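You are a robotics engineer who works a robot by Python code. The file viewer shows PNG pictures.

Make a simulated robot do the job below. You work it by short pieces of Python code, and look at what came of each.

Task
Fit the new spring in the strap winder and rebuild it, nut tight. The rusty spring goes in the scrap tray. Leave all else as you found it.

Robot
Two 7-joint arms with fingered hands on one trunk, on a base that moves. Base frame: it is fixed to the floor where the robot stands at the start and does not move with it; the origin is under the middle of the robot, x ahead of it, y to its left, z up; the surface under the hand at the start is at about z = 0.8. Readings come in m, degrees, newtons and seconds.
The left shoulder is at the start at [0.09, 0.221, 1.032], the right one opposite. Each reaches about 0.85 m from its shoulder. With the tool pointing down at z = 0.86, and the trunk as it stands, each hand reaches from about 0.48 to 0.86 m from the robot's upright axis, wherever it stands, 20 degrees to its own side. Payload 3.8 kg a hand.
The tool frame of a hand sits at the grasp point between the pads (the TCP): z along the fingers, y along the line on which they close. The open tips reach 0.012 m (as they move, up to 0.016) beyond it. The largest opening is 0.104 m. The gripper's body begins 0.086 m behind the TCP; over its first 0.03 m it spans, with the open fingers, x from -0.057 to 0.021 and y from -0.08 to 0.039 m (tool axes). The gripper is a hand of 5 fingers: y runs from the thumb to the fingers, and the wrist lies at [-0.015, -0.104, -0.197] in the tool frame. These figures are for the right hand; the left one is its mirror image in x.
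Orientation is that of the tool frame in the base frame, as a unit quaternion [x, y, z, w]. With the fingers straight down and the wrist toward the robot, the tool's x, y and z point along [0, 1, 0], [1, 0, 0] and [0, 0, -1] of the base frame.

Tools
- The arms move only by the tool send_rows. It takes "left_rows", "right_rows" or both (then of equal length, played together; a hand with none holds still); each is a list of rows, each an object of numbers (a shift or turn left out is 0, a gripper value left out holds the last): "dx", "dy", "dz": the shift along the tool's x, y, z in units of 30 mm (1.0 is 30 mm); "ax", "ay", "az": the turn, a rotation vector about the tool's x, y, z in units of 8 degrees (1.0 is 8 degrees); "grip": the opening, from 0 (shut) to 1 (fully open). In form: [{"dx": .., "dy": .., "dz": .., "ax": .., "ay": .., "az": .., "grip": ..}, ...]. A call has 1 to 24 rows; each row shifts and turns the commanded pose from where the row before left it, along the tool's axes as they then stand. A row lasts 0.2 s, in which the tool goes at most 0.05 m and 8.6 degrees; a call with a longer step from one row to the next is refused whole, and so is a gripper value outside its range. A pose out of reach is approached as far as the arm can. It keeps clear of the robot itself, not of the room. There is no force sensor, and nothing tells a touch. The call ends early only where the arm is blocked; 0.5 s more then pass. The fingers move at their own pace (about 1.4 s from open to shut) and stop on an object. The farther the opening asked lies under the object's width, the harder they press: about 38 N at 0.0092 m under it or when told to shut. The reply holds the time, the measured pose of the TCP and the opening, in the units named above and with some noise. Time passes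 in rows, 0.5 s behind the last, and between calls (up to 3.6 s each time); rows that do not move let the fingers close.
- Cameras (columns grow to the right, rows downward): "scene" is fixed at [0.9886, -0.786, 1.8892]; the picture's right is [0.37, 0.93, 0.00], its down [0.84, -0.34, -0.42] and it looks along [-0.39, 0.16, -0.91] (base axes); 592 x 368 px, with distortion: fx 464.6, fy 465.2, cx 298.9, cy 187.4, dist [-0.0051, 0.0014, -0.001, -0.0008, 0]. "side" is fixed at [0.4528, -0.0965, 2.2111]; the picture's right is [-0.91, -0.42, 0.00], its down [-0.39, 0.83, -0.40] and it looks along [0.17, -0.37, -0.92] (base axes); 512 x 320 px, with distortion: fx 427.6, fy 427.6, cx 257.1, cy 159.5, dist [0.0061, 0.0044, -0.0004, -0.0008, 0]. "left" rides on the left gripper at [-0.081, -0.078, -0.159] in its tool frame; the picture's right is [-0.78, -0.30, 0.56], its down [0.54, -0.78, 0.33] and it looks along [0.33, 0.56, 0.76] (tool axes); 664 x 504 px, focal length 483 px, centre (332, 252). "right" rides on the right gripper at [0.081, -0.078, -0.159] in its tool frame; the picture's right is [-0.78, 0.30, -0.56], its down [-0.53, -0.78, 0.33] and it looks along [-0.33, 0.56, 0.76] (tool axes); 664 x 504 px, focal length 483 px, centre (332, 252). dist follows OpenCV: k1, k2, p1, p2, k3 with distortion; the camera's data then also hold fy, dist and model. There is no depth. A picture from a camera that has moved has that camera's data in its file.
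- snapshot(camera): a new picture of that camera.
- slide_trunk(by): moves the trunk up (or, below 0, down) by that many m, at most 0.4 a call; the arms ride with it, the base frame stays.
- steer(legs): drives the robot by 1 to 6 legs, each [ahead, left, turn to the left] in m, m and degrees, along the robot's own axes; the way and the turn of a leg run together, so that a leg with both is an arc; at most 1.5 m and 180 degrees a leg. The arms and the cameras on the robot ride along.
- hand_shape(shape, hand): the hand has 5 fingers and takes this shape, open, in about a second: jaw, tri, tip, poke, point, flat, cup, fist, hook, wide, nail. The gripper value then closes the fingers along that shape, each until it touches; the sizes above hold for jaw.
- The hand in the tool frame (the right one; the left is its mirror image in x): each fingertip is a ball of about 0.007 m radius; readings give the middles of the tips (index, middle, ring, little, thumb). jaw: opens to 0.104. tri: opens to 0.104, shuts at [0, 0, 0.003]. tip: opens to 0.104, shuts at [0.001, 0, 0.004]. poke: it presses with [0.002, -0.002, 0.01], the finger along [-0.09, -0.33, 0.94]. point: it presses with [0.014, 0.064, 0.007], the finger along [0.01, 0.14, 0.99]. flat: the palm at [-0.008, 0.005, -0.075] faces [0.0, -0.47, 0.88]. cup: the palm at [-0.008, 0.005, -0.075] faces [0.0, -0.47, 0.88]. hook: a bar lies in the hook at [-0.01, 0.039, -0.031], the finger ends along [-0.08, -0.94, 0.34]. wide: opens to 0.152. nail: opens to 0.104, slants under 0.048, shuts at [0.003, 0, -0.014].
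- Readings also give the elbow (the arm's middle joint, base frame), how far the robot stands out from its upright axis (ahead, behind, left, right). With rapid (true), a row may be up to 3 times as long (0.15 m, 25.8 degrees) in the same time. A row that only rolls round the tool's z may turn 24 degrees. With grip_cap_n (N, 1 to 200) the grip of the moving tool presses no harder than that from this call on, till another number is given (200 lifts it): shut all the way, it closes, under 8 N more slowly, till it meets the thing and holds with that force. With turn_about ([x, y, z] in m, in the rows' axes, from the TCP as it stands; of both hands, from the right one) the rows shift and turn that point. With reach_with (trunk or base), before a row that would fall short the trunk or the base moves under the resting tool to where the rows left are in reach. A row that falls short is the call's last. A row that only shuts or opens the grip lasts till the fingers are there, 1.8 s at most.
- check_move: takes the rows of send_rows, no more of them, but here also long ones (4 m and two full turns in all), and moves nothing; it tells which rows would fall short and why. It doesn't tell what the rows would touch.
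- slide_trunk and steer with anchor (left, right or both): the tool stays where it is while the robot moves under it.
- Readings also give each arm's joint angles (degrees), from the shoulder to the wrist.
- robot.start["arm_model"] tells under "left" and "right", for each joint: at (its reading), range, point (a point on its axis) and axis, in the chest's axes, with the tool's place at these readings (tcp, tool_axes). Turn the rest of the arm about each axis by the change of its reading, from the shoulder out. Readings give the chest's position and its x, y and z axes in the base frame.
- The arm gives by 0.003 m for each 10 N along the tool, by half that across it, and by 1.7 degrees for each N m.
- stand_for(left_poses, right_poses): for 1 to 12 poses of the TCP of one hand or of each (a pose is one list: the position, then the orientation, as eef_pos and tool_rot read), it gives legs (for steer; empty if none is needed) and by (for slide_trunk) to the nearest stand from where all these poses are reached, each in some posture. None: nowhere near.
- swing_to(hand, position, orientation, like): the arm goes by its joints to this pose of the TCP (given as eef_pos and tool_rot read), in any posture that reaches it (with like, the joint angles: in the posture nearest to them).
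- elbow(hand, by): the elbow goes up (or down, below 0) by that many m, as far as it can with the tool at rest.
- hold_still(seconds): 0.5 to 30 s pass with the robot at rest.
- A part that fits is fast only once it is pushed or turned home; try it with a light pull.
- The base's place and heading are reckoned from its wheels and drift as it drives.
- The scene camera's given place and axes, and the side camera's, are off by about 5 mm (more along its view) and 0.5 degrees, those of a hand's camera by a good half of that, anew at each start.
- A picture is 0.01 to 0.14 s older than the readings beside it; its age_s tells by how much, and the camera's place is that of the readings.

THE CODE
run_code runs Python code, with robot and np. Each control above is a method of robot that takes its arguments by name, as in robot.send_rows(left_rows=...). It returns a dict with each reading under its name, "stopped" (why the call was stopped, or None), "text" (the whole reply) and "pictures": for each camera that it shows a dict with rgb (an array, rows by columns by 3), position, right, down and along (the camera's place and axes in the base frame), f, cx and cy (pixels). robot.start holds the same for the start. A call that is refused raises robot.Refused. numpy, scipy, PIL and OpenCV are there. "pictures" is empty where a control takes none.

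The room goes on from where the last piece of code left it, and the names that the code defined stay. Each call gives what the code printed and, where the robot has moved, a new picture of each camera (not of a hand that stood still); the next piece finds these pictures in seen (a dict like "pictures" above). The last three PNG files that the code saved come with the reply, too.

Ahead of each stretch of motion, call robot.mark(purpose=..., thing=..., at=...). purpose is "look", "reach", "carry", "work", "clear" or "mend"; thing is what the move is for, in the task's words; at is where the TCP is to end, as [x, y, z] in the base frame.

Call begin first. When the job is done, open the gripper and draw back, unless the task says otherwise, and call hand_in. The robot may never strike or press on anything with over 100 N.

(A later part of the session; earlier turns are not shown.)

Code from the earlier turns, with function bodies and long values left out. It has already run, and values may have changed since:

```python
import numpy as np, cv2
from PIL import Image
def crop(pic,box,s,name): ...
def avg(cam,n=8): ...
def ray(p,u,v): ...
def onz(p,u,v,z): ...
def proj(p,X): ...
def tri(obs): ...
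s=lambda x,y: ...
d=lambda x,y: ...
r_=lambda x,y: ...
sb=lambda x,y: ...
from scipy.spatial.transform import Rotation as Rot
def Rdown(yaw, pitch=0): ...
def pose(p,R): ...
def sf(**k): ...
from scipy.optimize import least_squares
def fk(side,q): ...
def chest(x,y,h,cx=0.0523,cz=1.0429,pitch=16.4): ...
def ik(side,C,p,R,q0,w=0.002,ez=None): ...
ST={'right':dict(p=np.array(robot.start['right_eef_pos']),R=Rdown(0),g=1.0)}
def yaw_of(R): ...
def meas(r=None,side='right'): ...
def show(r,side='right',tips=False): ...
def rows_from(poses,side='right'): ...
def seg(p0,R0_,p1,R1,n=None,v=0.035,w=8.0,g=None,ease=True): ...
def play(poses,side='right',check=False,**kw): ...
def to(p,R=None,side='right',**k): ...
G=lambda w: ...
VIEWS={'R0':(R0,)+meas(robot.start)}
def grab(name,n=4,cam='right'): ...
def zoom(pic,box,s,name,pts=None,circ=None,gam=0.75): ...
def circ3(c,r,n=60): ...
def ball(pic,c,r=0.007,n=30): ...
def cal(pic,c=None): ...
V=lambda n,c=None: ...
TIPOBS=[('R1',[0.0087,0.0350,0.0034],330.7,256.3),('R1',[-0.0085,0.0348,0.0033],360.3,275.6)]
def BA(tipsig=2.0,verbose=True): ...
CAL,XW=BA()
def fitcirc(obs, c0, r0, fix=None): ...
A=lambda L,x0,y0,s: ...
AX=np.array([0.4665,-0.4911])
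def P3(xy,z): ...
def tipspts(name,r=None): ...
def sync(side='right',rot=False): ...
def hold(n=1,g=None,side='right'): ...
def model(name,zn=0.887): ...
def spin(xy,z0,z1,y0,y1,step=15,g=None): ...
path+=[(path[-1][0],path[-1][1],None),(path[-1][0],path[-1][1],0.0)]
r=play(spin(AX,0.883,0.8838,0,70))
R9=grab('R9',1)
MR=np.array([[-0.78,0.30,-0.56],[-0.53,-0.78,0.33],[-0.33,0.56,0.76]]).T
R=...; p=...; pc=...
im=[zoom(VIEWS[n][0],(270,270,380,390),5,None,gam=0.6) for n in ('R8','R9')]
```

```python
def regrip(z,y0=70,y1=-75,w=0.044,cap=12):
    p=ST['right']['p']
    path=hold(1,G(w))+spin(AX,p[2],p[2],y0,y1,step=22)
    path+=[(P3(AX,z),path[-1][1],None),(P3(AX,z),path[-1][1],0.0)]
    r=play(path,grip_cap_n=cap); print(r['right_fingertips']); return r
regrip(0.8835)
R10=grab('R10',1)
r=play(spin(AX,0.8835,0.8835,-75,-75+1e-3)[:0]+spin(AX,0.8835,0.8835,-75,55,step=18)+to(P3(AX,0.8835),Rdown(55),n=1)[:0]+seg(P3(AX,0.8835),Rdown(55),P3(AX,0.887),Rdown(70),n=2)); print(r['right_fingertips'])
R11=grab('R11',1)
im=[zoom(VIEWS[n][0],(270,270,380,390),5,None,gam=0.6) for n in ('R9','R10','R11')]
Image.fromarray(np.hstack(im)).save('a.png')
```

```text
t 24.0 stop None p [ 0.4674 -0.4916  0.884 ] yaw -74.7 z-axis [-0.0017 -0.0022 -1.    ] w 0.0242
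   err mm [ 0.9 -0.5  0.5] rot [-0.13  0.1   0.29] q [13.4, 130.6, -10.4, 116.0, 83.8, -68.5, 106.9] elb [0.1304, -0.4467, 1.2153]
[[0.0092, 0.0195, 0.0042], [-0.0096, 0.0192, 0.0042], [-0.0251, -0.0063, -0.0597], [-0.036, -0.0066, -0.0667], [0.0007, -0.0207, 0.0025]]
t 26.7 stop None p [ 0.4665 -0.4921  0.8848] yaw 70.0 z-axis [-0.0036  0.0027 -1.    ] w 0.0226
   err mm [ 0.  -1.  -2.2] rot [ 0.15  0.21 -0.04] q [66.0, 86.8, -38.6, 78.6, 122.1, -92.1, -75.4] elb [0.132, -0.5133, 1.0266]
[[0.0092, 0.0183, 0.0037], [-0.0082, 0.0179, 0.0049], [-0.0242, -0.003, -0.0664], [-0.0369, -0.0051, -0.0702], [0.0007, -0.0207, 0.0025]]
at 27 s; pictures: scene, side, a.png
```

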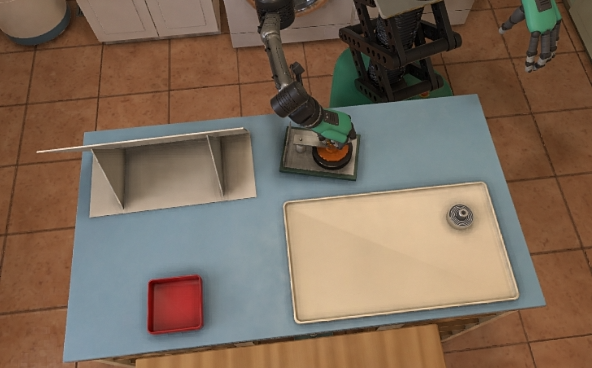

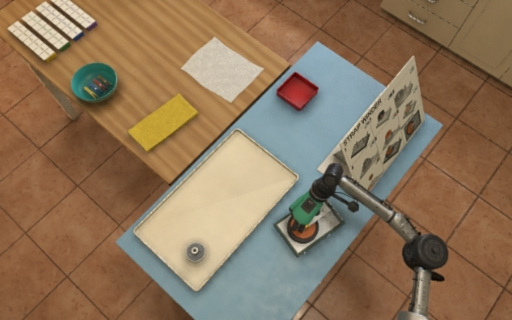

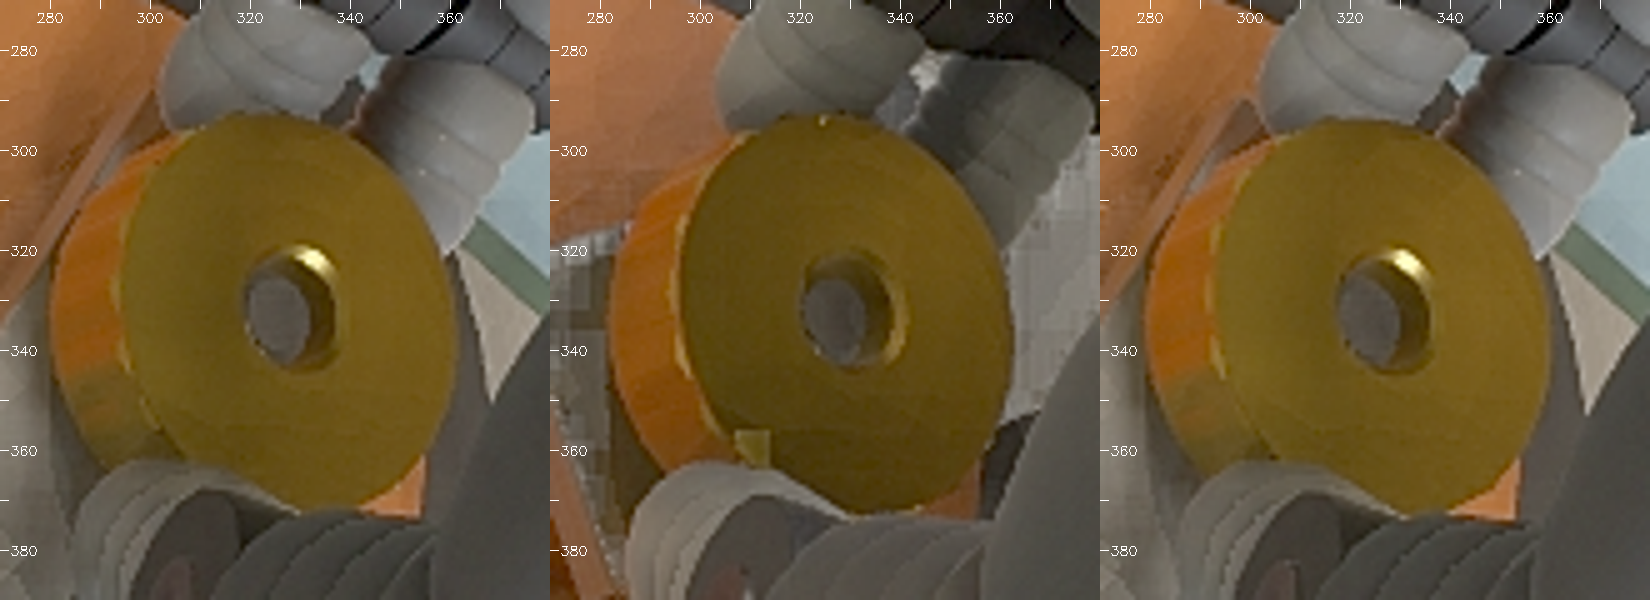

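```python
from scipy.ndimage import map_coordinates, gaussian_filter
HAND=np.zeros((504,664),np.uint8)
cv2.fillPoly(HAND,[np.array([(298,300),(300,255),(325,205),(365,175),(440,150),(490,145),(664,250),(664,504),(510,504),(495,425),(400,485),(350,480),(270,450),(268,400),(280,355),(320,355),(352,365),(362,325),(340,298)])],1)
def edges(pic,pts3,nxt3,rng=4,mask=HAND,thr=6,chan=None,sign=0):
    a=proj(pic,pts3); b=proj(pic,nxt3); t=b-a; t/=np.linalg.norm(t,axis=1)[:,None]; nrm=np.stack([t[:,1],-t[:,0]],1)
    img=pic['rgb'].astype(float); img=255*(img/255)**0.7
    ss=np.arange(-rng-1,rng+1.01,0.25); out=[]
    for i in range(len(a)):
        u,v=a[i]
        if not(6<u<img.shape[1]-6 and 6<v<img.shape[0]-6): continue
        if mask is not None and mask[int(v),int(u)]: continue
        pr=0
        for o in(-1,0,1):
            q=a[i]+ss[:,None]*nrm[i]+o*t[i]
            pr=pr+np.stack([map_coordinates(img[...,c],[q[:,1]-0.5,q[:,0]-0.5],order=1,mode='nearest') for c in range(3)],1)/3
        gr=pr[6:]-pr[:-6]
        g=np.linalg.norm(gr,axis=1) if chan is None else (np.abs(gr@chan) if sign==0 else sign*(gr@chan))
        k=np.argmax(g)
        if g[k]<thr or k<1 or k>len(g)-2: continue
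        lo,hi=max(0,k-3),min(len(g),k+4); w=np.clip(g[lo:hi]-0.6*g[k],0,None)
        s0=(ss[3:-3][lo:hi]*w).sum()/w.sum(); out.append(a[i]+s0*nrm[i])
    return np.array(out).reshape(-1,2)
def circ_edges(pic,c,r,n=90,arc=None,**k):
    t=np.linspace(0,2*np.pi,n,endpoint=False)
    if arc is not None: # degrees relative to direction toward the camera
        dd=pic['position']-np.array(c); t0=np.arctan2(dd[1],dd[0]); t=t0+np.radians(np.linspace(arc[0],arc[1],n))
    f=lambda t:np.array(c)+r*np.stack([np.cos(t),np.sin(t),0*t],1)
    return edges(pic,f(t),f(t+0.01),**k)
def line_edges(pic,a,b,n=40,**k):
    t=np.linspace(0.04,0.96,n)[:,None]; a=np.array(a);b=np.array(b)
    return edges(pic,a+(b-a)*t,a+(b-a)*(t+0.002),**k)
def onzs(pic,uv,z):
    d_=pic['along']+np.outer((uv[:,0]-pic['cx'])/pic['f'],pic['right'])+np.outer((uv[:,1]-pic['cy'])/pic['f'],pic['down'])
    return pic['position']+d_*((z-pic['position'][2])/d_[:,2])[:,None]
print([ (n,onz(V(n),u,v,0.820)) for n,u,v in [('R0',170,269),('R6',97,277),('R4',85.5,469),('R9',234,204),('R4',159,214.5),('R4',422,499)]])
zoom(VIEWS['R8'][0],(0,150,500,504),2.6,'a.png')
zoom(VIEWS['R6'][0],(0,150,500,504),2.6,'b.png')
zoom(VIEWS['R7'][0],(0,150,500,504),2.6,'c.png')
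```

```text
[('R0', array([ 0.4475, -0.4092,  0.82  ])), ('R6', array([ 0.4488, -0.4077,  0.82  ])), ('R4', array([ 0.4476, -0.4082,  0.82  ])), ('R9', array([ 0.4474, -0.4097,  0.82  ])), ('R4', array([ 0.5473, -0.4654,  0.82  ])), ('R4', array([ 0.3612, -0.5624,  0.82  ]))]
at 27 s; pictures: a.png, b.png, c.png
```

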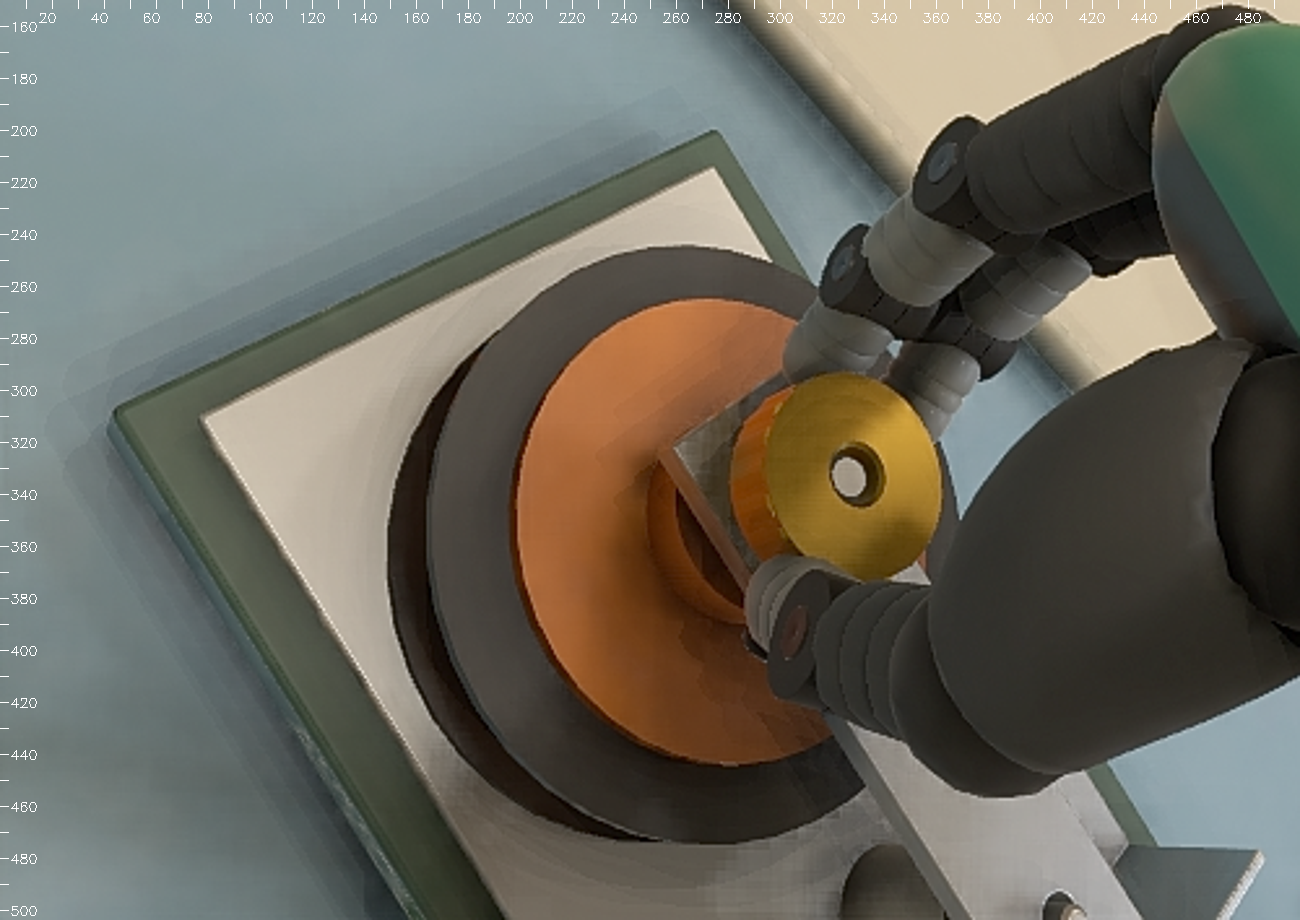

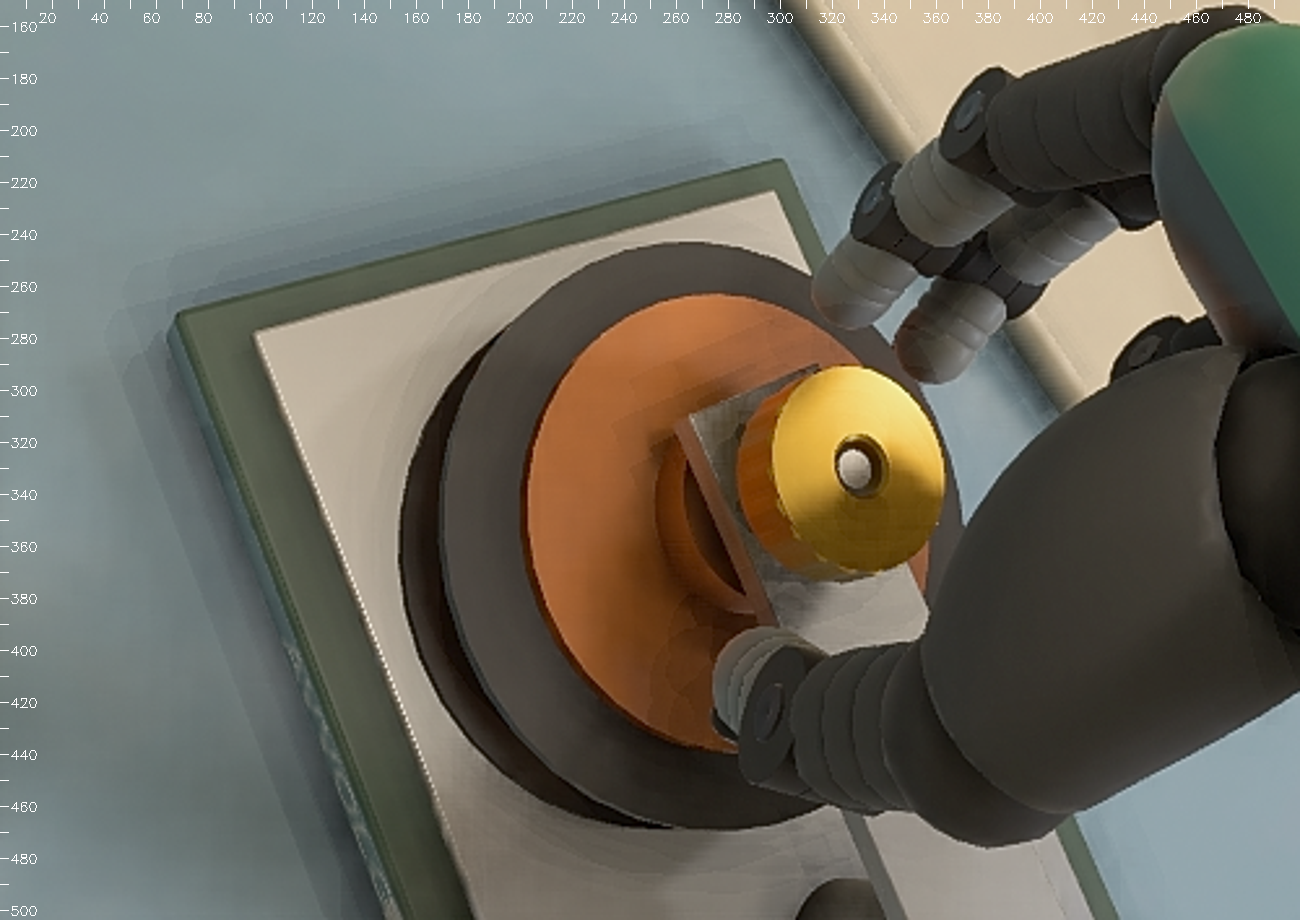

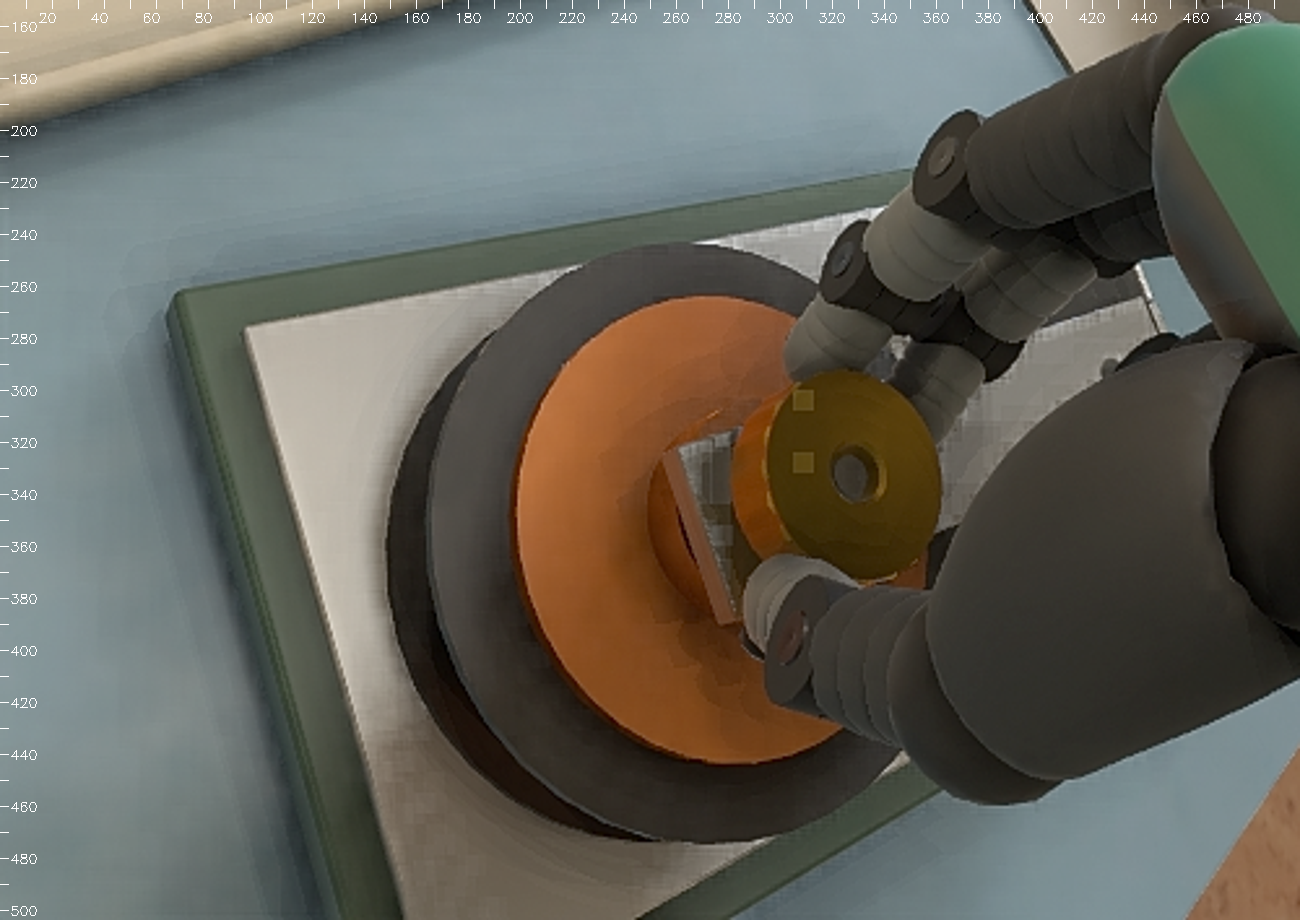

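```python
MP=np.array([0.0815,-0.0785,-0.1600])
U_,_,Vt_=np.linalg.svd(MR); MRn=Rot.from_rotvec(np.radians([-0.03,-0.05,0.04])).as_matrix()@U_@Vt_
def toolof(pic):
    Rc=np.array([pic['right'],pic['down'],pic['along']]).T; U,_,Vt=np.linalg.svd(Rc); R=U@Vt@MRn.T
    return pic['position']-R@MP,R
# winder frame: a along the bridge (from the axis to the second post), b across
W=dict(x=0.4665,y=-0.4911,psi=-119.8,zp=0.820,a0=-0.062,b0=-0.0575,b1=0.0575,zc=0.8505,rc=0.0402,zd=0.8466,rd=0.0519,rn=0.0160)
def wf(a,b,z,w=None):
    w=w or W; c,s_=np.cos(np.radians(w['psi'])),np.sin(np.radians(w['psi']))
    return np.array([w['x']+a*c-b*s_,w['y']+a*s_+b*c,z])
def inw(X,w=None):
    w=w or W; c,s_=np.cos(np.radians(w['psi'])),np.sin(np.radians(w['psi'])); X=np.atleast_2d(X)
    dx,dy=X[:,0]-w['x'],X[:,1]-w['y']; return np.stack([dx*c+dy*s_,-dx*s_+dy*c,X[:,2]],1)
print(inw([[0.4475,-0.4092,0.82],[0.5472,-0.4660,0.82],[0.3612,-0.5624,0.82],XW['br1'],XW['br2']]))
HAND2=HAND.copy(); HAND2[280:380,270:370]=0
cv2.fillPoly(HAND2,[np.array([(280,355),(325,355),(345,368),(370,368),(370,400),(280,400)])],1)
def collect(pic,zn=None,cover=True,rng=3):
    E={}
    if cover: E['cov']=circ_edges(pic,wf(0,0,W['zc']),W['rc'],rng=rng,thr=15)
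    E['drum']=np.vstack([circ_edges(pic,wf(0,0,W['zd']),W['rd'],n=25,arc=a,rng=rng,thr=25) for a in((85,180),(-180,-85))])
    E['a0']=line_edges(pic,wf(W['a0'],W['b0'],W['zp']),wf(W['a0'],W['b1'],W['zp']),rng=rng,thr=25)
    for k in('b0','b1'): E[k]=line_edges(pic,wf(W['a0'],W[k],W['zp']),wf(0.09,W[k],W['zp']),rng=rng,thr=25)
    if zn: E['nut']=circ_edges(pic,wf(0,0,zn),W['rn'],n=60,rng=rng,mask=HAND2,thr=12,chan=np.array([0,0.7,-0.7]))
    return E
def resid(pic,E,w,zn=None):
    e=[]
    for k,uv in E.items():
        if len(uv)==0: continue
        z={'cov':w['zc'],'drum':w['zd'],'nut':zn}.get(k,w['zp']); X=onzs(pic,uv,z); q=inw(X,w)
        sc=pic['f']/np.linalg.norm(X-pic['position'],axis=1)
        if k in('cov','drum','nut'): e.append((np.hypot(q[:,0],q[:,1])-w[{'cov':'rc','drum':'rd','nut':'rn'}[k]])*sc)
        else: e.append((q[:,0 if k=='a0' else 1]-w[k])*sc)
    return np.concatenate(e)
def joint(vs,ZN,rng=3,DV=None):
    keys=list(W); DV=DV or {n:np.zeros(6) for n in vs}
    Es={n:collect(cal(V(n),DV[n]),ZN[n],rng=rng) for n in vs}
    def un(x): return x[:6],dict(zip(keys,x[6:6+len(keys)])),x[6+len(keys):].reshape(-1,7)
    def f(x):
        c,w,pv=un(x); e=[c[:3]/2.5,c[3:]/0.3,(pv[:,:3]/0.3).ravel(),(pv[:,3:6]/0.08).ravel()]
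        for n,q in zip(vs,pv):
            r_=resid(cal(V(n,c),q[:6]),Es[n],w,q[6])/0.7; e.append(np.sign(r_)*np.sqrt(np.log1p(r_**2*2)/2))
        for n,t,u,v in TIPOBS:
            p,R=toolof(VIEWS[n][0]); e.append((proj(V(n,c),p+R@t)[0]-(u,v))/1.2)
        return np.concatenate(e)
    x0=np.concatenate([CAL,list(W.values())]+[list(DV[n])+[ZN[n]] for n in vs])
    r=least_squares(f,x0,x_scale='jac',max_nfev=30); c,w,pv=un(r.x)
    sd=np.sqrt(np.diag(np.linalg.pinv(r.jac.T@r.jac)))
    print('cal',c,sd[:6]); print({k:round(float(v),4) for k,v in w.items()}); print(np.round(sd[6:6+len(keys)]*1000,2))
    return c,w,{n:q[6] for n,q in zip(vs,pv)},{n:q[:6] for n,q in zip(vs,pv)},Es
TIPOBS+= [('R2',[0.0087,0.0316,0.0037],328.8,261.7),('R2',[-0.0085,0.0316,0.0037],358.9,282.0),('R6',[0.0087,0.0318,0.0037],328.0,261.0),('R6',[-0.0085,0.0318,0.0037],359.5,282.3)]
vs=['R%d'%i for i in (0,1,2,4,6,7,8,9,10,11)]
ZN={n:0.887 for n in vs}; ZN['R11']=0.888
CAL,W,ZN,DV,Es=joint(vs,ZN,4)
CAL,W,ZN,DV,Es=joint(vs,ZN,2,DV)
for n in vs: print(n,round(ZN[n],4),np.round(DV[n],2),toolof(VIEWS[n][0])[0])
zoom(VIEWS['R8'][0],(40,180,400,504),3.4,'a.png',np.vstack(list(Es['R8'].values())))
```

```text
[[-0.0616 -0.0572  0.82  ]
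 [-0.0619  0.0576  0.82  ]
 [ 0.1142 -0.0559  0.82  ]
 [-0.0172  0.014   0.869 ]
 [-0.018  -0.0138  0.8704]]
cal [-1.0993  1.8113 -1.5087 -0.3496  0.0922  0.051 ] [0.4463 0.4927 0.786  0.1303 0.1132 0.1761]
{'x': 0.4666, 'y': -0.4907, 'psi': -120.1612, 'zp': 0.8191, 'a0': -0.0619, 'b0': -0.058, 'b1': 0.0579, 'zc': 0.8494, 'rc': 0.0402, 'zd': 0.8453, 'rd': 0.0522, 'rn': 0.0162}
[  0.16   0.16 227.21   0.6    0.25   0.23   0.24   0.51   0.16   0.61   0.24   0.08]
cal [-1.0653  1.8479 -1.4419 -0.3442  0.0865  0.0694] [0.4429 0.4931 0.7789 0.1304 0.1123 0.1758]
{'x': 0.4666, 'y': -0.4907, 'psi': -120.1631, 'zp': 0.8191, 'a0': -0.0619, 'b0': -0.058, 'b1': 0.0579, 'zc': 0.8495, 'rc': 0.0402, 'zd': 0.8454, 'rd': 0.0521, 'rn': 0.0162}
[  0.16   0.16 227.14   0.6    0.24   0.23   0.23   0.51   0.16   0.61   0.24   0.08]
R0 0.8868 [-0.13 -0.1   0.23  0.05 -0.02 -0.06] [ 0.3918 -0.4592  0.9685]
R1 0.8852 [-0.06 -0.05 -0.24  0.01 -0.01 -0.07] [ 0.4716 -0.4868  0.9337]
R2 0.8851 [ 0.17  0.24 -0.21 -0.05  0.02 -0.02] [ 0.4682 -0.4913  0.8822]
R4 0.8851 [0.18 0.1  0.34 0.01 0.06 0.08] [ 0.4648 -0.4914  0.8834]
R6 0.8872 [ 0.01  0.53 -0.1  -0.07 -0.04 -0.04] [ 0.4646 -0.4898  0.8864]
R7 0.8856 [-0.16 -0.   -0.16  0.02 -0.07 -0.02] [ 0.4655 -0.4916  0.8828]
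R8 0.8865 [-0.02  0.03  0.23 -0.03  0.04 -0.04] [ 0.4669 -0.4909  0.8843]
R9 0.8857 [ 0.04 -0.62 -0.07  0.07  0.    0.08] [ 0.468  -0.4914  0.8829]
R10 0.8864 [-0.37 -0.6   0.37  0.15 -0.09 -0.03] [ 0.4651 -0.49    0.8846]
R11 0.8865 [-0.01 -0.17 -0.37 -0.    0.01  0.14] [ 0.4678 -0.4906  0.885 ]
at 27 s; pictures: a.png
```

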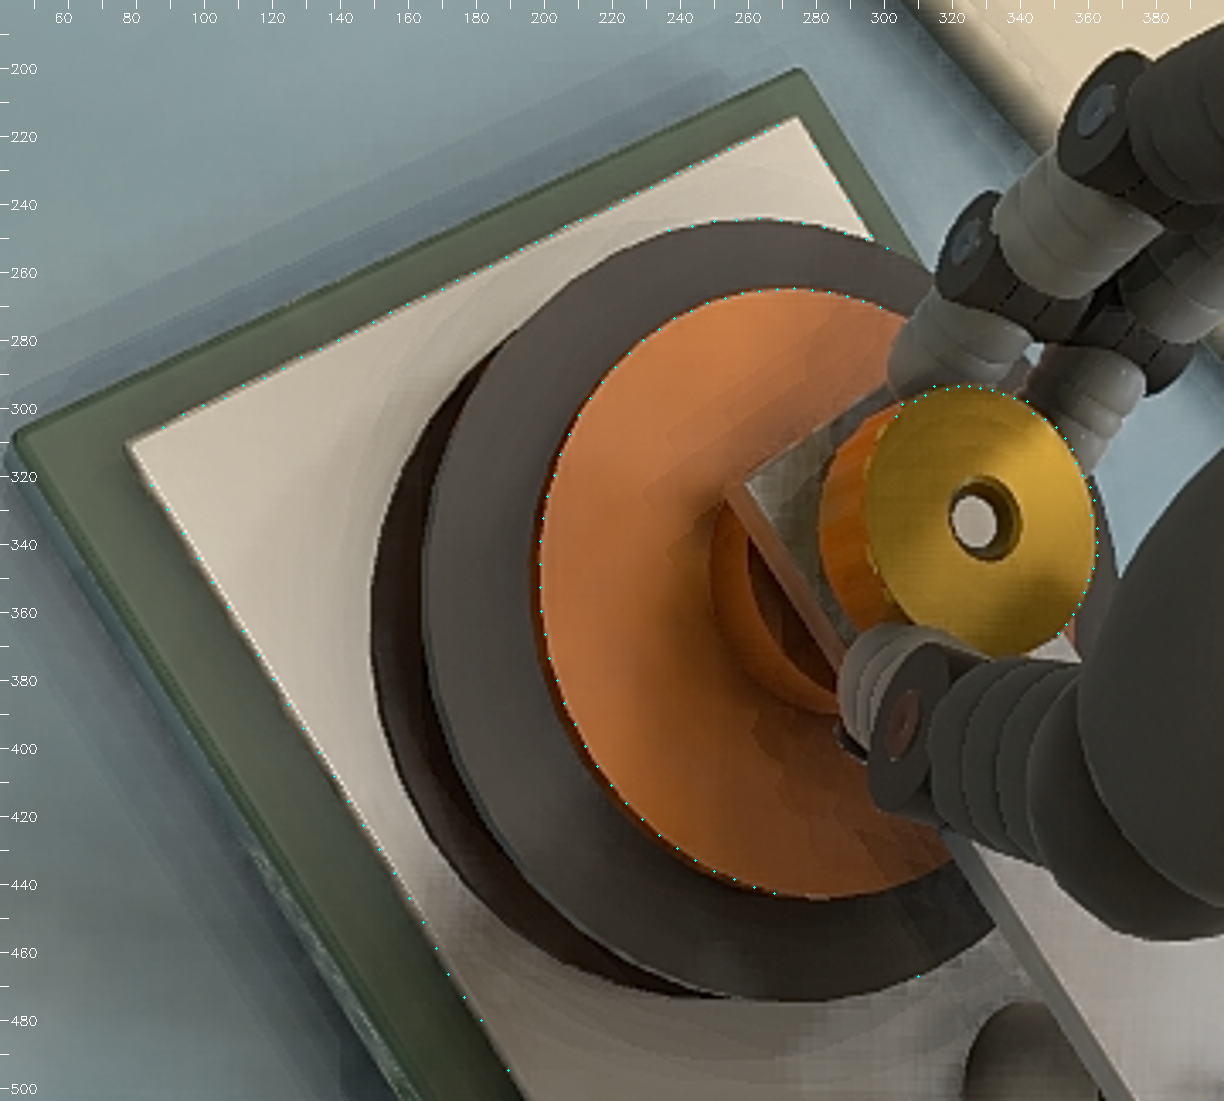

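```python
AX=np.array([0.4666,-0.4907]); ZG=0.884
def stroke(z,y0=-90,y1=70,pull=0.004):
    path=spin(AX,z,z,y0,y1-15,step=19)+seg(P3(AX,z),Rdown(y1-15),P3(AX,z+pull),Rdown(y1),n=2)
    r=play(path); print(r['right_fingertips']); return r
def nutview(names,fn='a.png'):
    Image.fromarray(np.hstack([zoom(VIEWS[n][0],(260,270,380,390),4.5,None,gam=0.6) for n in names])).save(fn)
def regrip(z,y0=70,y1=-90,w=0.044,cap=12):
    p=ST['right']['p']
    path=hold(1,G(w))+spin(p[:2],p[2],p[2],y0,y1,step=22)
    path+=[(P3(AX,z),path[-1][1],None),(P3(AX,z),path[-1][1],0.0)]
    r=play(path,grip_cap_n=cap); print(r['right_fingertips']); return r
regrip(ZG); r=stroke(ZG); grab('R12',1); print(toolof(VIEWS['R12'][0])[0])
nutview(['R11','R12'])
```

```text
t 31.6 stop None p [ 0.4679 -0.4911  0.8847] yaw -90.0 z-axis [ 0.  0. -1.] w 0.024
   err mm [ 1.3 -0.4  0.7] rot [ 0.  0. -0.] q [5.9, 130.2, -3.1, 111.2, 88.3, -78.3, 117.8] elb [0.1538, -0.4445, 1.2122]
[[0.0092, 0.0183, 0.0037], [-0.0086, 0.0183, 0.0042], [-0.025, -0.0073, -0.0568], [-0.0362, -0.0083, -0.0629], [-0.0004, -0.022, 0.0036]]
t 34.3 stop None p [ 0.4675 -0.4901  0.8852] yaw 70.2 z-axis [-0.0042  0.0109 -0.9999] w 0.0236
   err mm [ 0.9  0.6 -2.8] rot [0.62 0.24 0.19] q [67.3, 86.7, -40.0, 78.4, 122.6, -92.3, -75.5] elb [0.132, -0.5125, 1.0246]
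[[0.01, 0.0169, 0.0047], [-0.0101, 0.0164, 0.0029], [-0.0257, -0.0037, -0.0643], [-0.0366, -0.006, -0.0707], [0.0008, -0.022, 0.0033]]
[ 0.4679 -0.4895  0.8849]
at 34 s; pictures: scene, side, a.png
```

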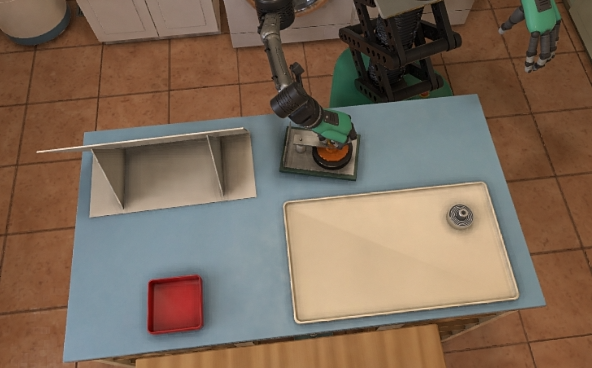

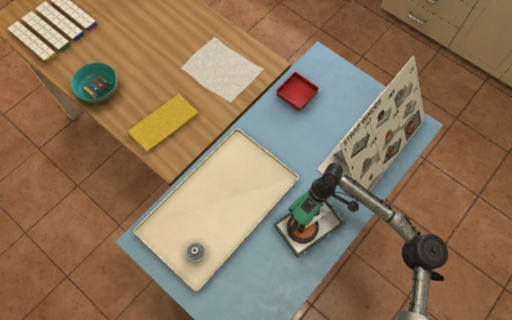

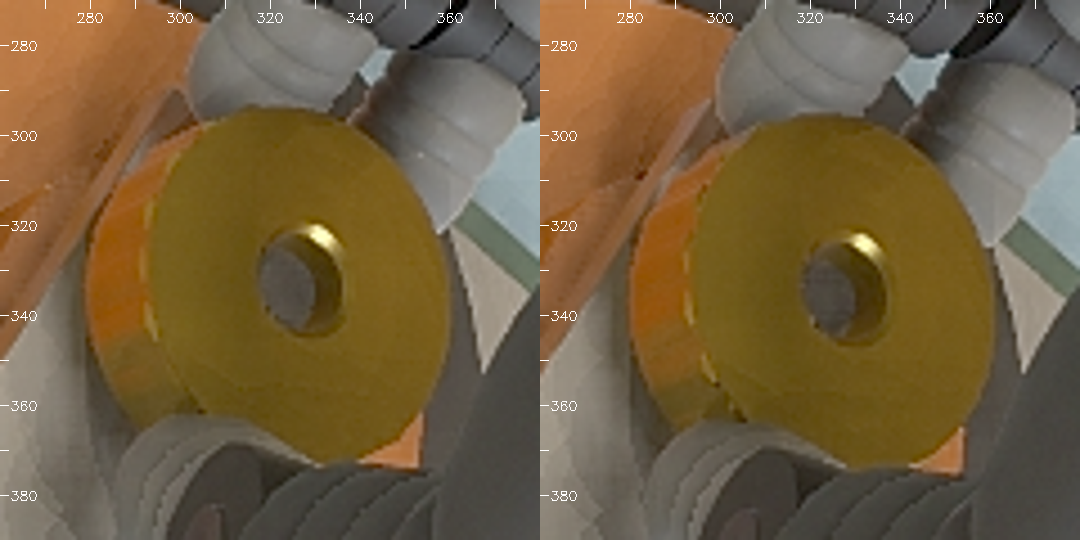

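```python
ZG=0.8845
regrip(ZG); r=stroke(ZG); grab('R13',1); print(toolof(VIEWS['R13'][0])[0])
nutview(['R11','R12','R13'])
```

```text
t 39.2 stop None p [ 0.4673 -0.4891  0.8842] yaw -90.0 z-axis [ 0.    -0.006 -1.   ] w 0.0256
   err mm [ 0.7  1.6 -0.3] rot [-0.34 -0.   -0.  ] q [5.5, 130.4, -2.8, 111.3, 88.3, -78.4, 118.2] elb [0.1535, -0.4436, 1.209]
[[0.008, 0.0201, 0.004], [-0.008, 0.0199, 0.004], [-0.0248, -0.0072, -0.0557], [-0.0356, -0.007, -0.0627], [-0.0005, -0.0209, 0.003]]
t 41.8 stop None p [ 0.4676 -0.4896  0.8866] yaw 70.2 z-axis [-0.0072  0.0053 -1.    ] w 0.0235
   err mm [ 1.   1.1 -1.9] rot [0.31 0.41 0.19] q [67.9, 86.6, -40.6, 78.5, 122.2, -92.3, -75.3] elb [0.1321, -0.5151, 1.0283]
[[0.0084, 0.0192, 0.0039], [-0.0098, 0.0171, 0.0039], [-0.0242, -0.0048, -0.0657], [-0.0368, -0.0055, -0.0703], [0.0009, -0.0201, 0.0035]]
[ 0.4684 -0.4893  0.8852]
at 42 s; pictures: scene, side, a.png
```

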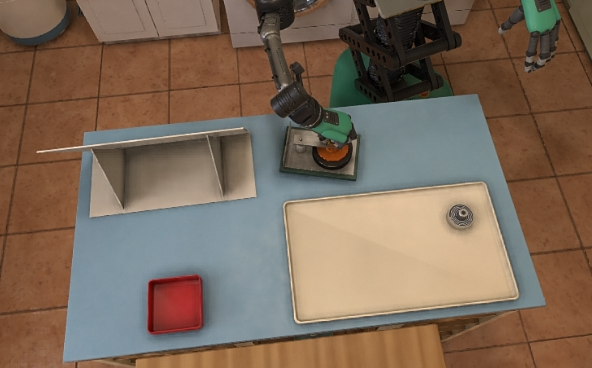

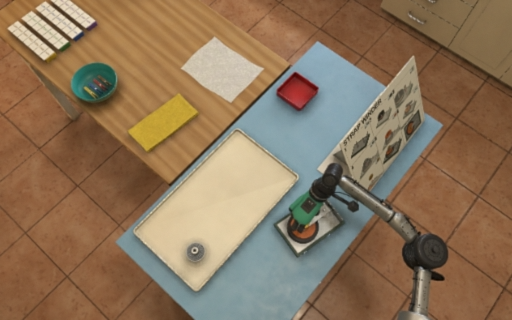

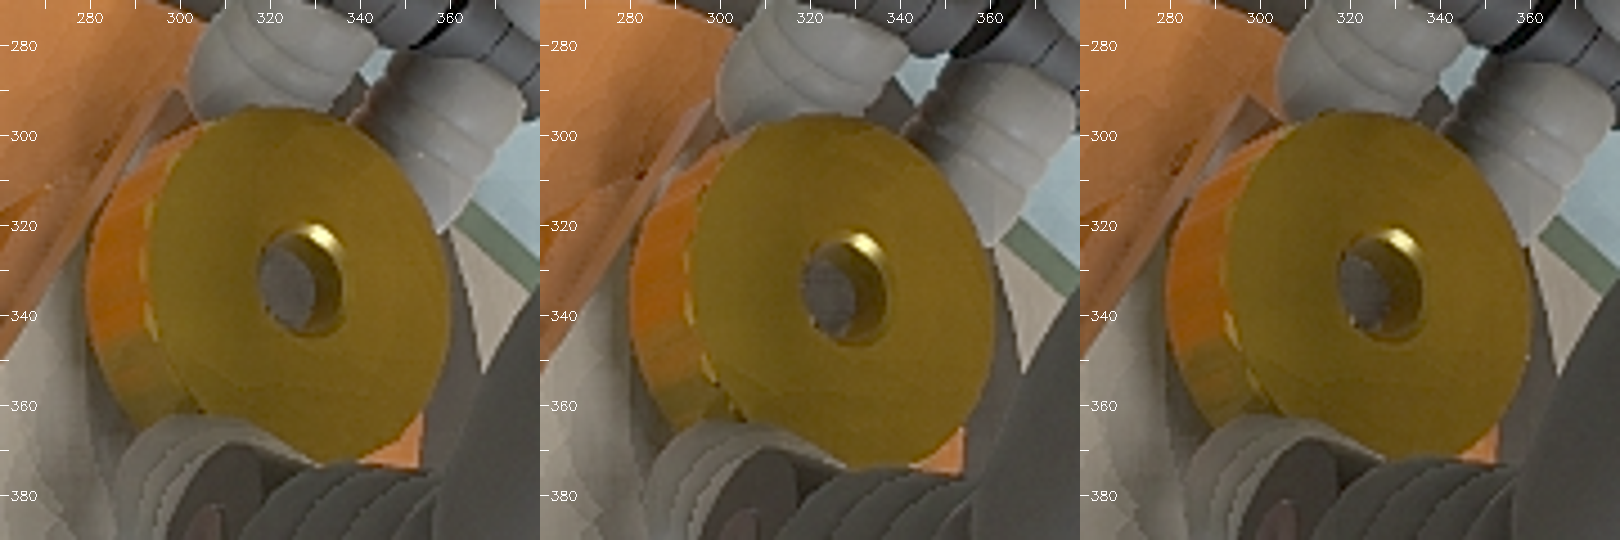

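```python
ZG=0.885
regrip(ZG); r=stroke(ZG); grab('R14',1); print(toolof(VIEWS['R14'][0])[0])
nutview(['R12','R13','R14'])
```

```text
t 47.1 stop None p [ 0.466  -0.4905  0.8842] yaw -90.1 z-axis [ 0. -0. -1.] w 0.0251
   err mm [-0.6  0.2 -0.8] rot [ 0.    0.   -0.11] q [6.0, 130.0, -2.7, 111.3, 88.2, -78.9, 118.1] elb [0.1528, -0.4492, 1.2104]
[[0.0092, 0.019, 0.0043], [-0.008, 0.0193, 0.0037], [-0.0238, -0.0074, -0.062], [-0.0358, -0.0072, -0.0681], [-0.0005, -0.02, 0.003]]
t 49.8 stop None p [ 0.4675 -0.4901  0.8879] yaw 70.1 z-axis [ 0.003   0.0056 -1.    ] w 0.0224
   err mm [ 0.9  0.6 -1.1] rot [ 0.32 -0.17  0.08] q [67.1, 87.3, -40.0, 79.1, 122.7, -91.7, -75.5] elb [0.1281, -0.512, 1.0294]
[[0.0093, 0.0175, 0.0042], [-0.0092, 0.0165, 0.0041], [-0.0246, -0.0039, -0.0654], [-0.0366, -0.006, -0.0706], [-0.0001, -0.0217, 0.0029]]
[ 0.4678 -0.4903  0.8866]
at 50 s; pictures: scene, side, a.png
```

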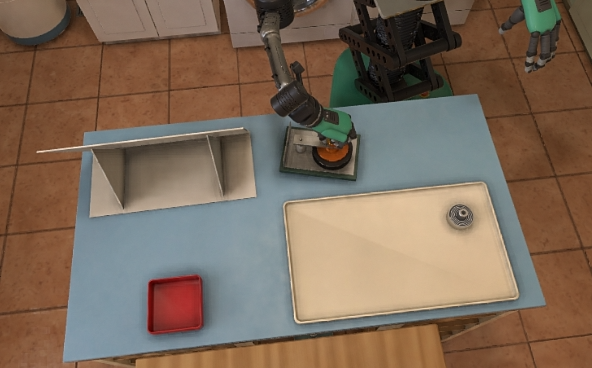

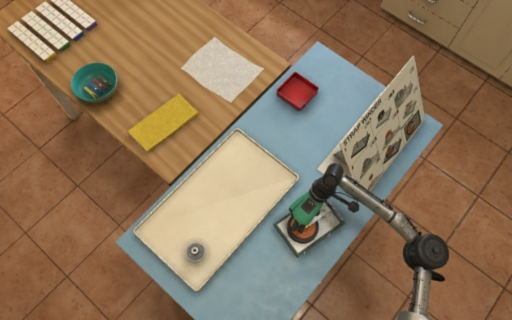

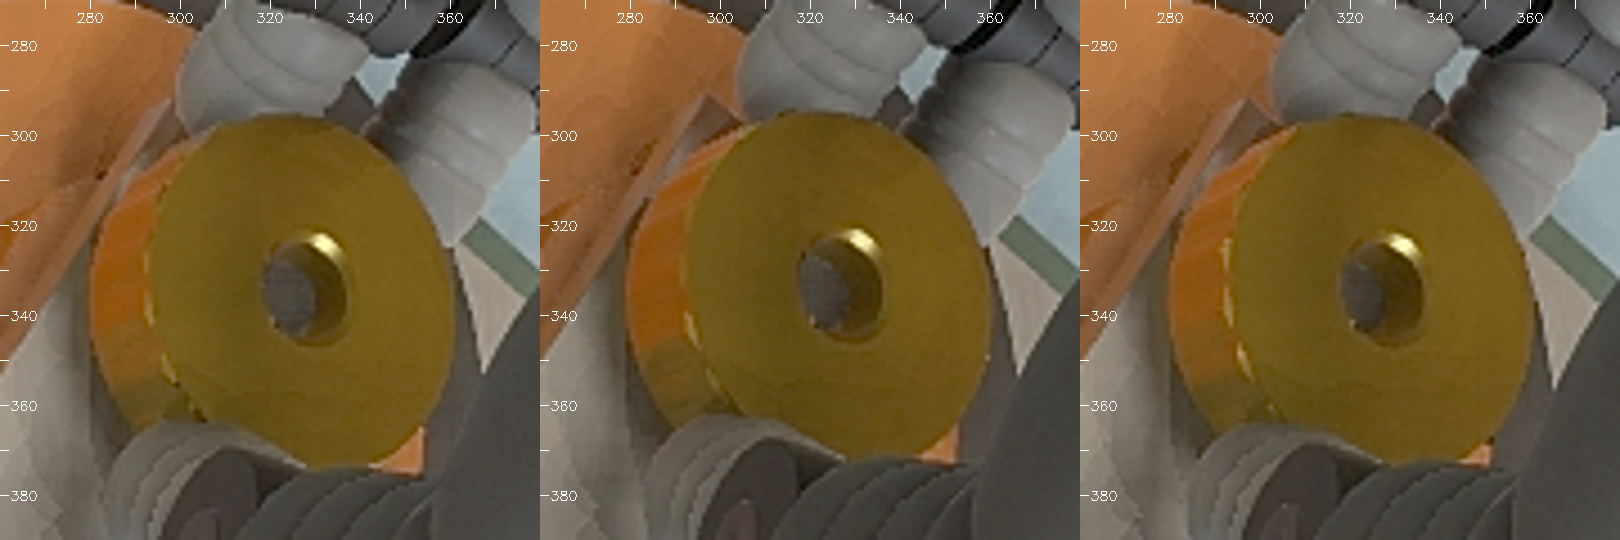

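```python
r=play(to(P3(AX,0.893),n=2)); print(r['right_fingertips']); grab('R15',1); print(toolof(VIEWS['R15'][0])[0])
nutview(['R13','R14','R15'])
```

```text
t 50.7 stop None p [ 0.4677 -0.4924  0.8883] yaw 70.1 z-axis [-0.0036  0.0027 -1.    ] w 0.0213
   err mm [ 1.1 -1.7 -4.7] rot [0.15 0.21 0.08] q [67.4, 86.9, -39.4, 78.7, 122.2, -92.5, -75.0] elb [0.1338, -0.5129, 1.0277]
[[0.0093, 0.0175, 0.0042], [-0.0089, 0.0183, 0.0049], [-0.0243, -0.0041, -0.0655], [-0.0366, -0.006, -0.0706], [0.0001, -0.0209, 0.0031]]
[ 0.4678 -0.4909  0.8899]
at 51 s; pictures: scene, side, a.png
```

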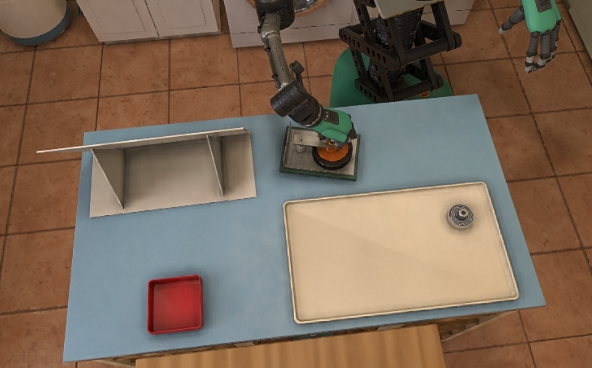

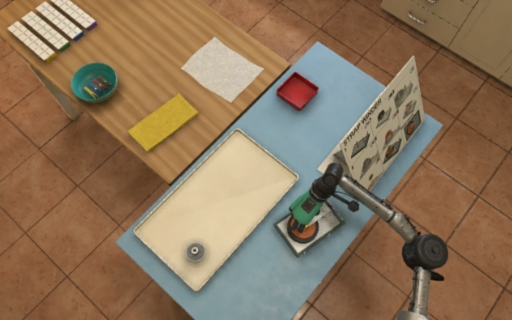

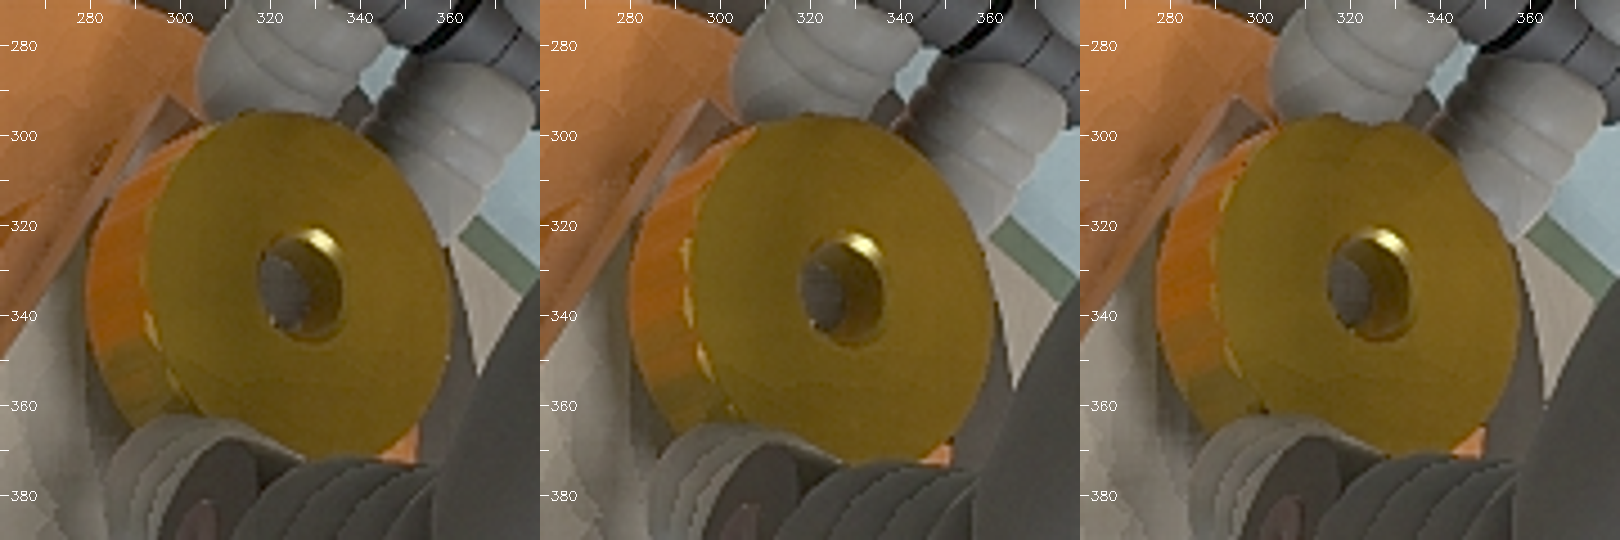

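```python
ZG=0.8855
def regrip(z,y0=70,y1=-90,w=0.044,cap=12):
    p=ST['right']['p']
    path=hold(1,G(w))+seg(p,Rdown(y0),P3(AX,z),Rdown(y0-8),n=1)+spin(AX,z,z,y0-8,y1,step=22)
    path+=[(P3(AX,z),path[-1][1],0.0)]
    r=play(path,grip_cap_n=cap); print(r['right_fingertips']); return r
regrip(ZG); r=stroke(ZG); grab('R16',1); print(toolof(VIEWS['R16'][0])[0])
nutview(['R13','R14','R16'])
```

```text
t 55.5 stop None p [ 0.4663 -0.4908  0.8852] yaw -89.9 z-axis [ 0.    -0.004 -1.   ] w 0.0235
   err mm [-0.3 -0.1 -0.3] rot [-0.23 -0.    0.11] q [5.5, 130.2, -2.7, 111.3, 88.1, -78.5, 118.2] elb [0.1547, -0.4473, 1.2116]
[[0.0089, 0.0197, 0.004], [-0.0092, 0.0198, 0.004], [-0.0247, -0.007, -0.0598], [-0.0363, -0.0083, -0.0662], [0.0005, -0.02, 0.0031]]
t 58.2 stop None p [ 0.4675 -0.4906  0.8882] yaw 70.1 z-axis [ 0.0069  0.0049 -1.    ] w 0.0216
   err mm [ 0.9  0.1 -1.3] rot [ 0.28 -0.4   0.08] q [66.9, 87.1, -39.5, 78.9, 122.6, -91.8, -75.6] elb [0.1291, -0.5127, 1.0292]
[[0.0089, 0.0181, 0.0044], [-0.008, 0.0177, 0.0037], [-0.0253, -0.0037, -0.0663], [-0.0372, -0.0058, -0.0692], [0.0009, -0.0214, 0.0044]]
[ 0.468  -0.4898  0.8881]
at 58 s; pictures: scene, side, a.png
```

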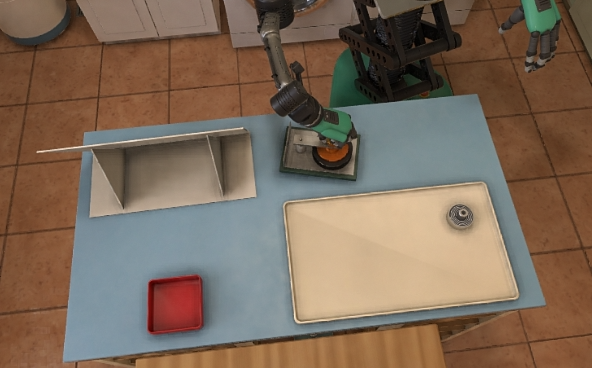

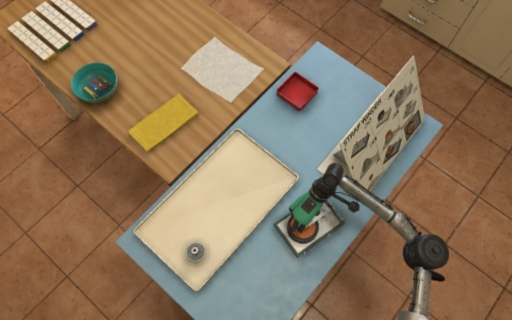

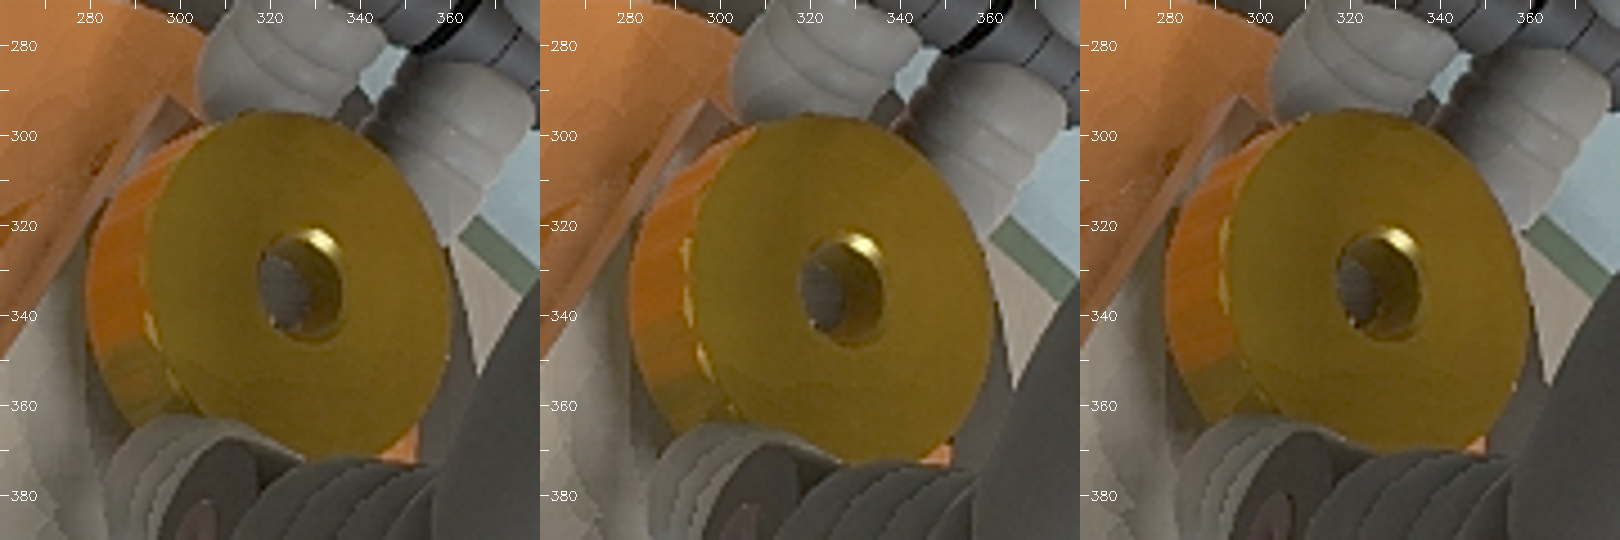

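```python
def locate(n,zn=None,cover=True,st=0.4,sr=0.1,rngs=(5,2),ret=False):
    dv=np.zeros(6); z=zn or 0.888
    for rng in rngs:
        E=collect(cal(V(n),dv),z if zn else None,cover=cover,rng=rng)
        def f(x):
            r_=resid(cal(V(n),x[:6]),E,W,x[6])/0.7
            return np.concatenate([x[:3]/st,x[3:6]/sr,[(x[6]-z)/0.01],np.sign(r_)*np.sqrt(np.log1p(r_**2*2)/2)])
        r=least_squares(f,list(dv)+[z],x_scale=[1,1,1,.2,.2,.2,0.001]); dv=r.x[:6]; z=r.x[6]
    return (dv,z,E) if ret else (dv,z)
for n,z in [('R9',.886),('R11',.8865),('R12',.887),('R13',.888),('R14',.889),('R15',.889),('R16',.890)]:
    dv,z=locate(n,z); print(n,np.round(dv,2),round(z,4))
```

```text
R9 [ 0.08 -0.78 -0.11  0.04 -0.    0.1 ] 0.8857
R11 [ 0.03 -0.23 -0.47 -0.03  0.01  0.16] 0.8866
R12 [-0.12 -0.28 -0.45 -0.06  0.01  0.14] 0.887
R13 [-0.03  0.01 -1.01 -0.05 -0.01  0.17] 0.8874
R14 [-0.14 -0.61 -0.26 -0.02 -0.01  0.07] 0.8882
R15 [-0.4  -0.22  0.33 -0.05 -0.06  0.15] 0.8884
R16 [-0.24  0.06  0.04 -0.15 -0.05  0.18] 0.8888
at 58 s; pictures: none, as the robot has not moved
```

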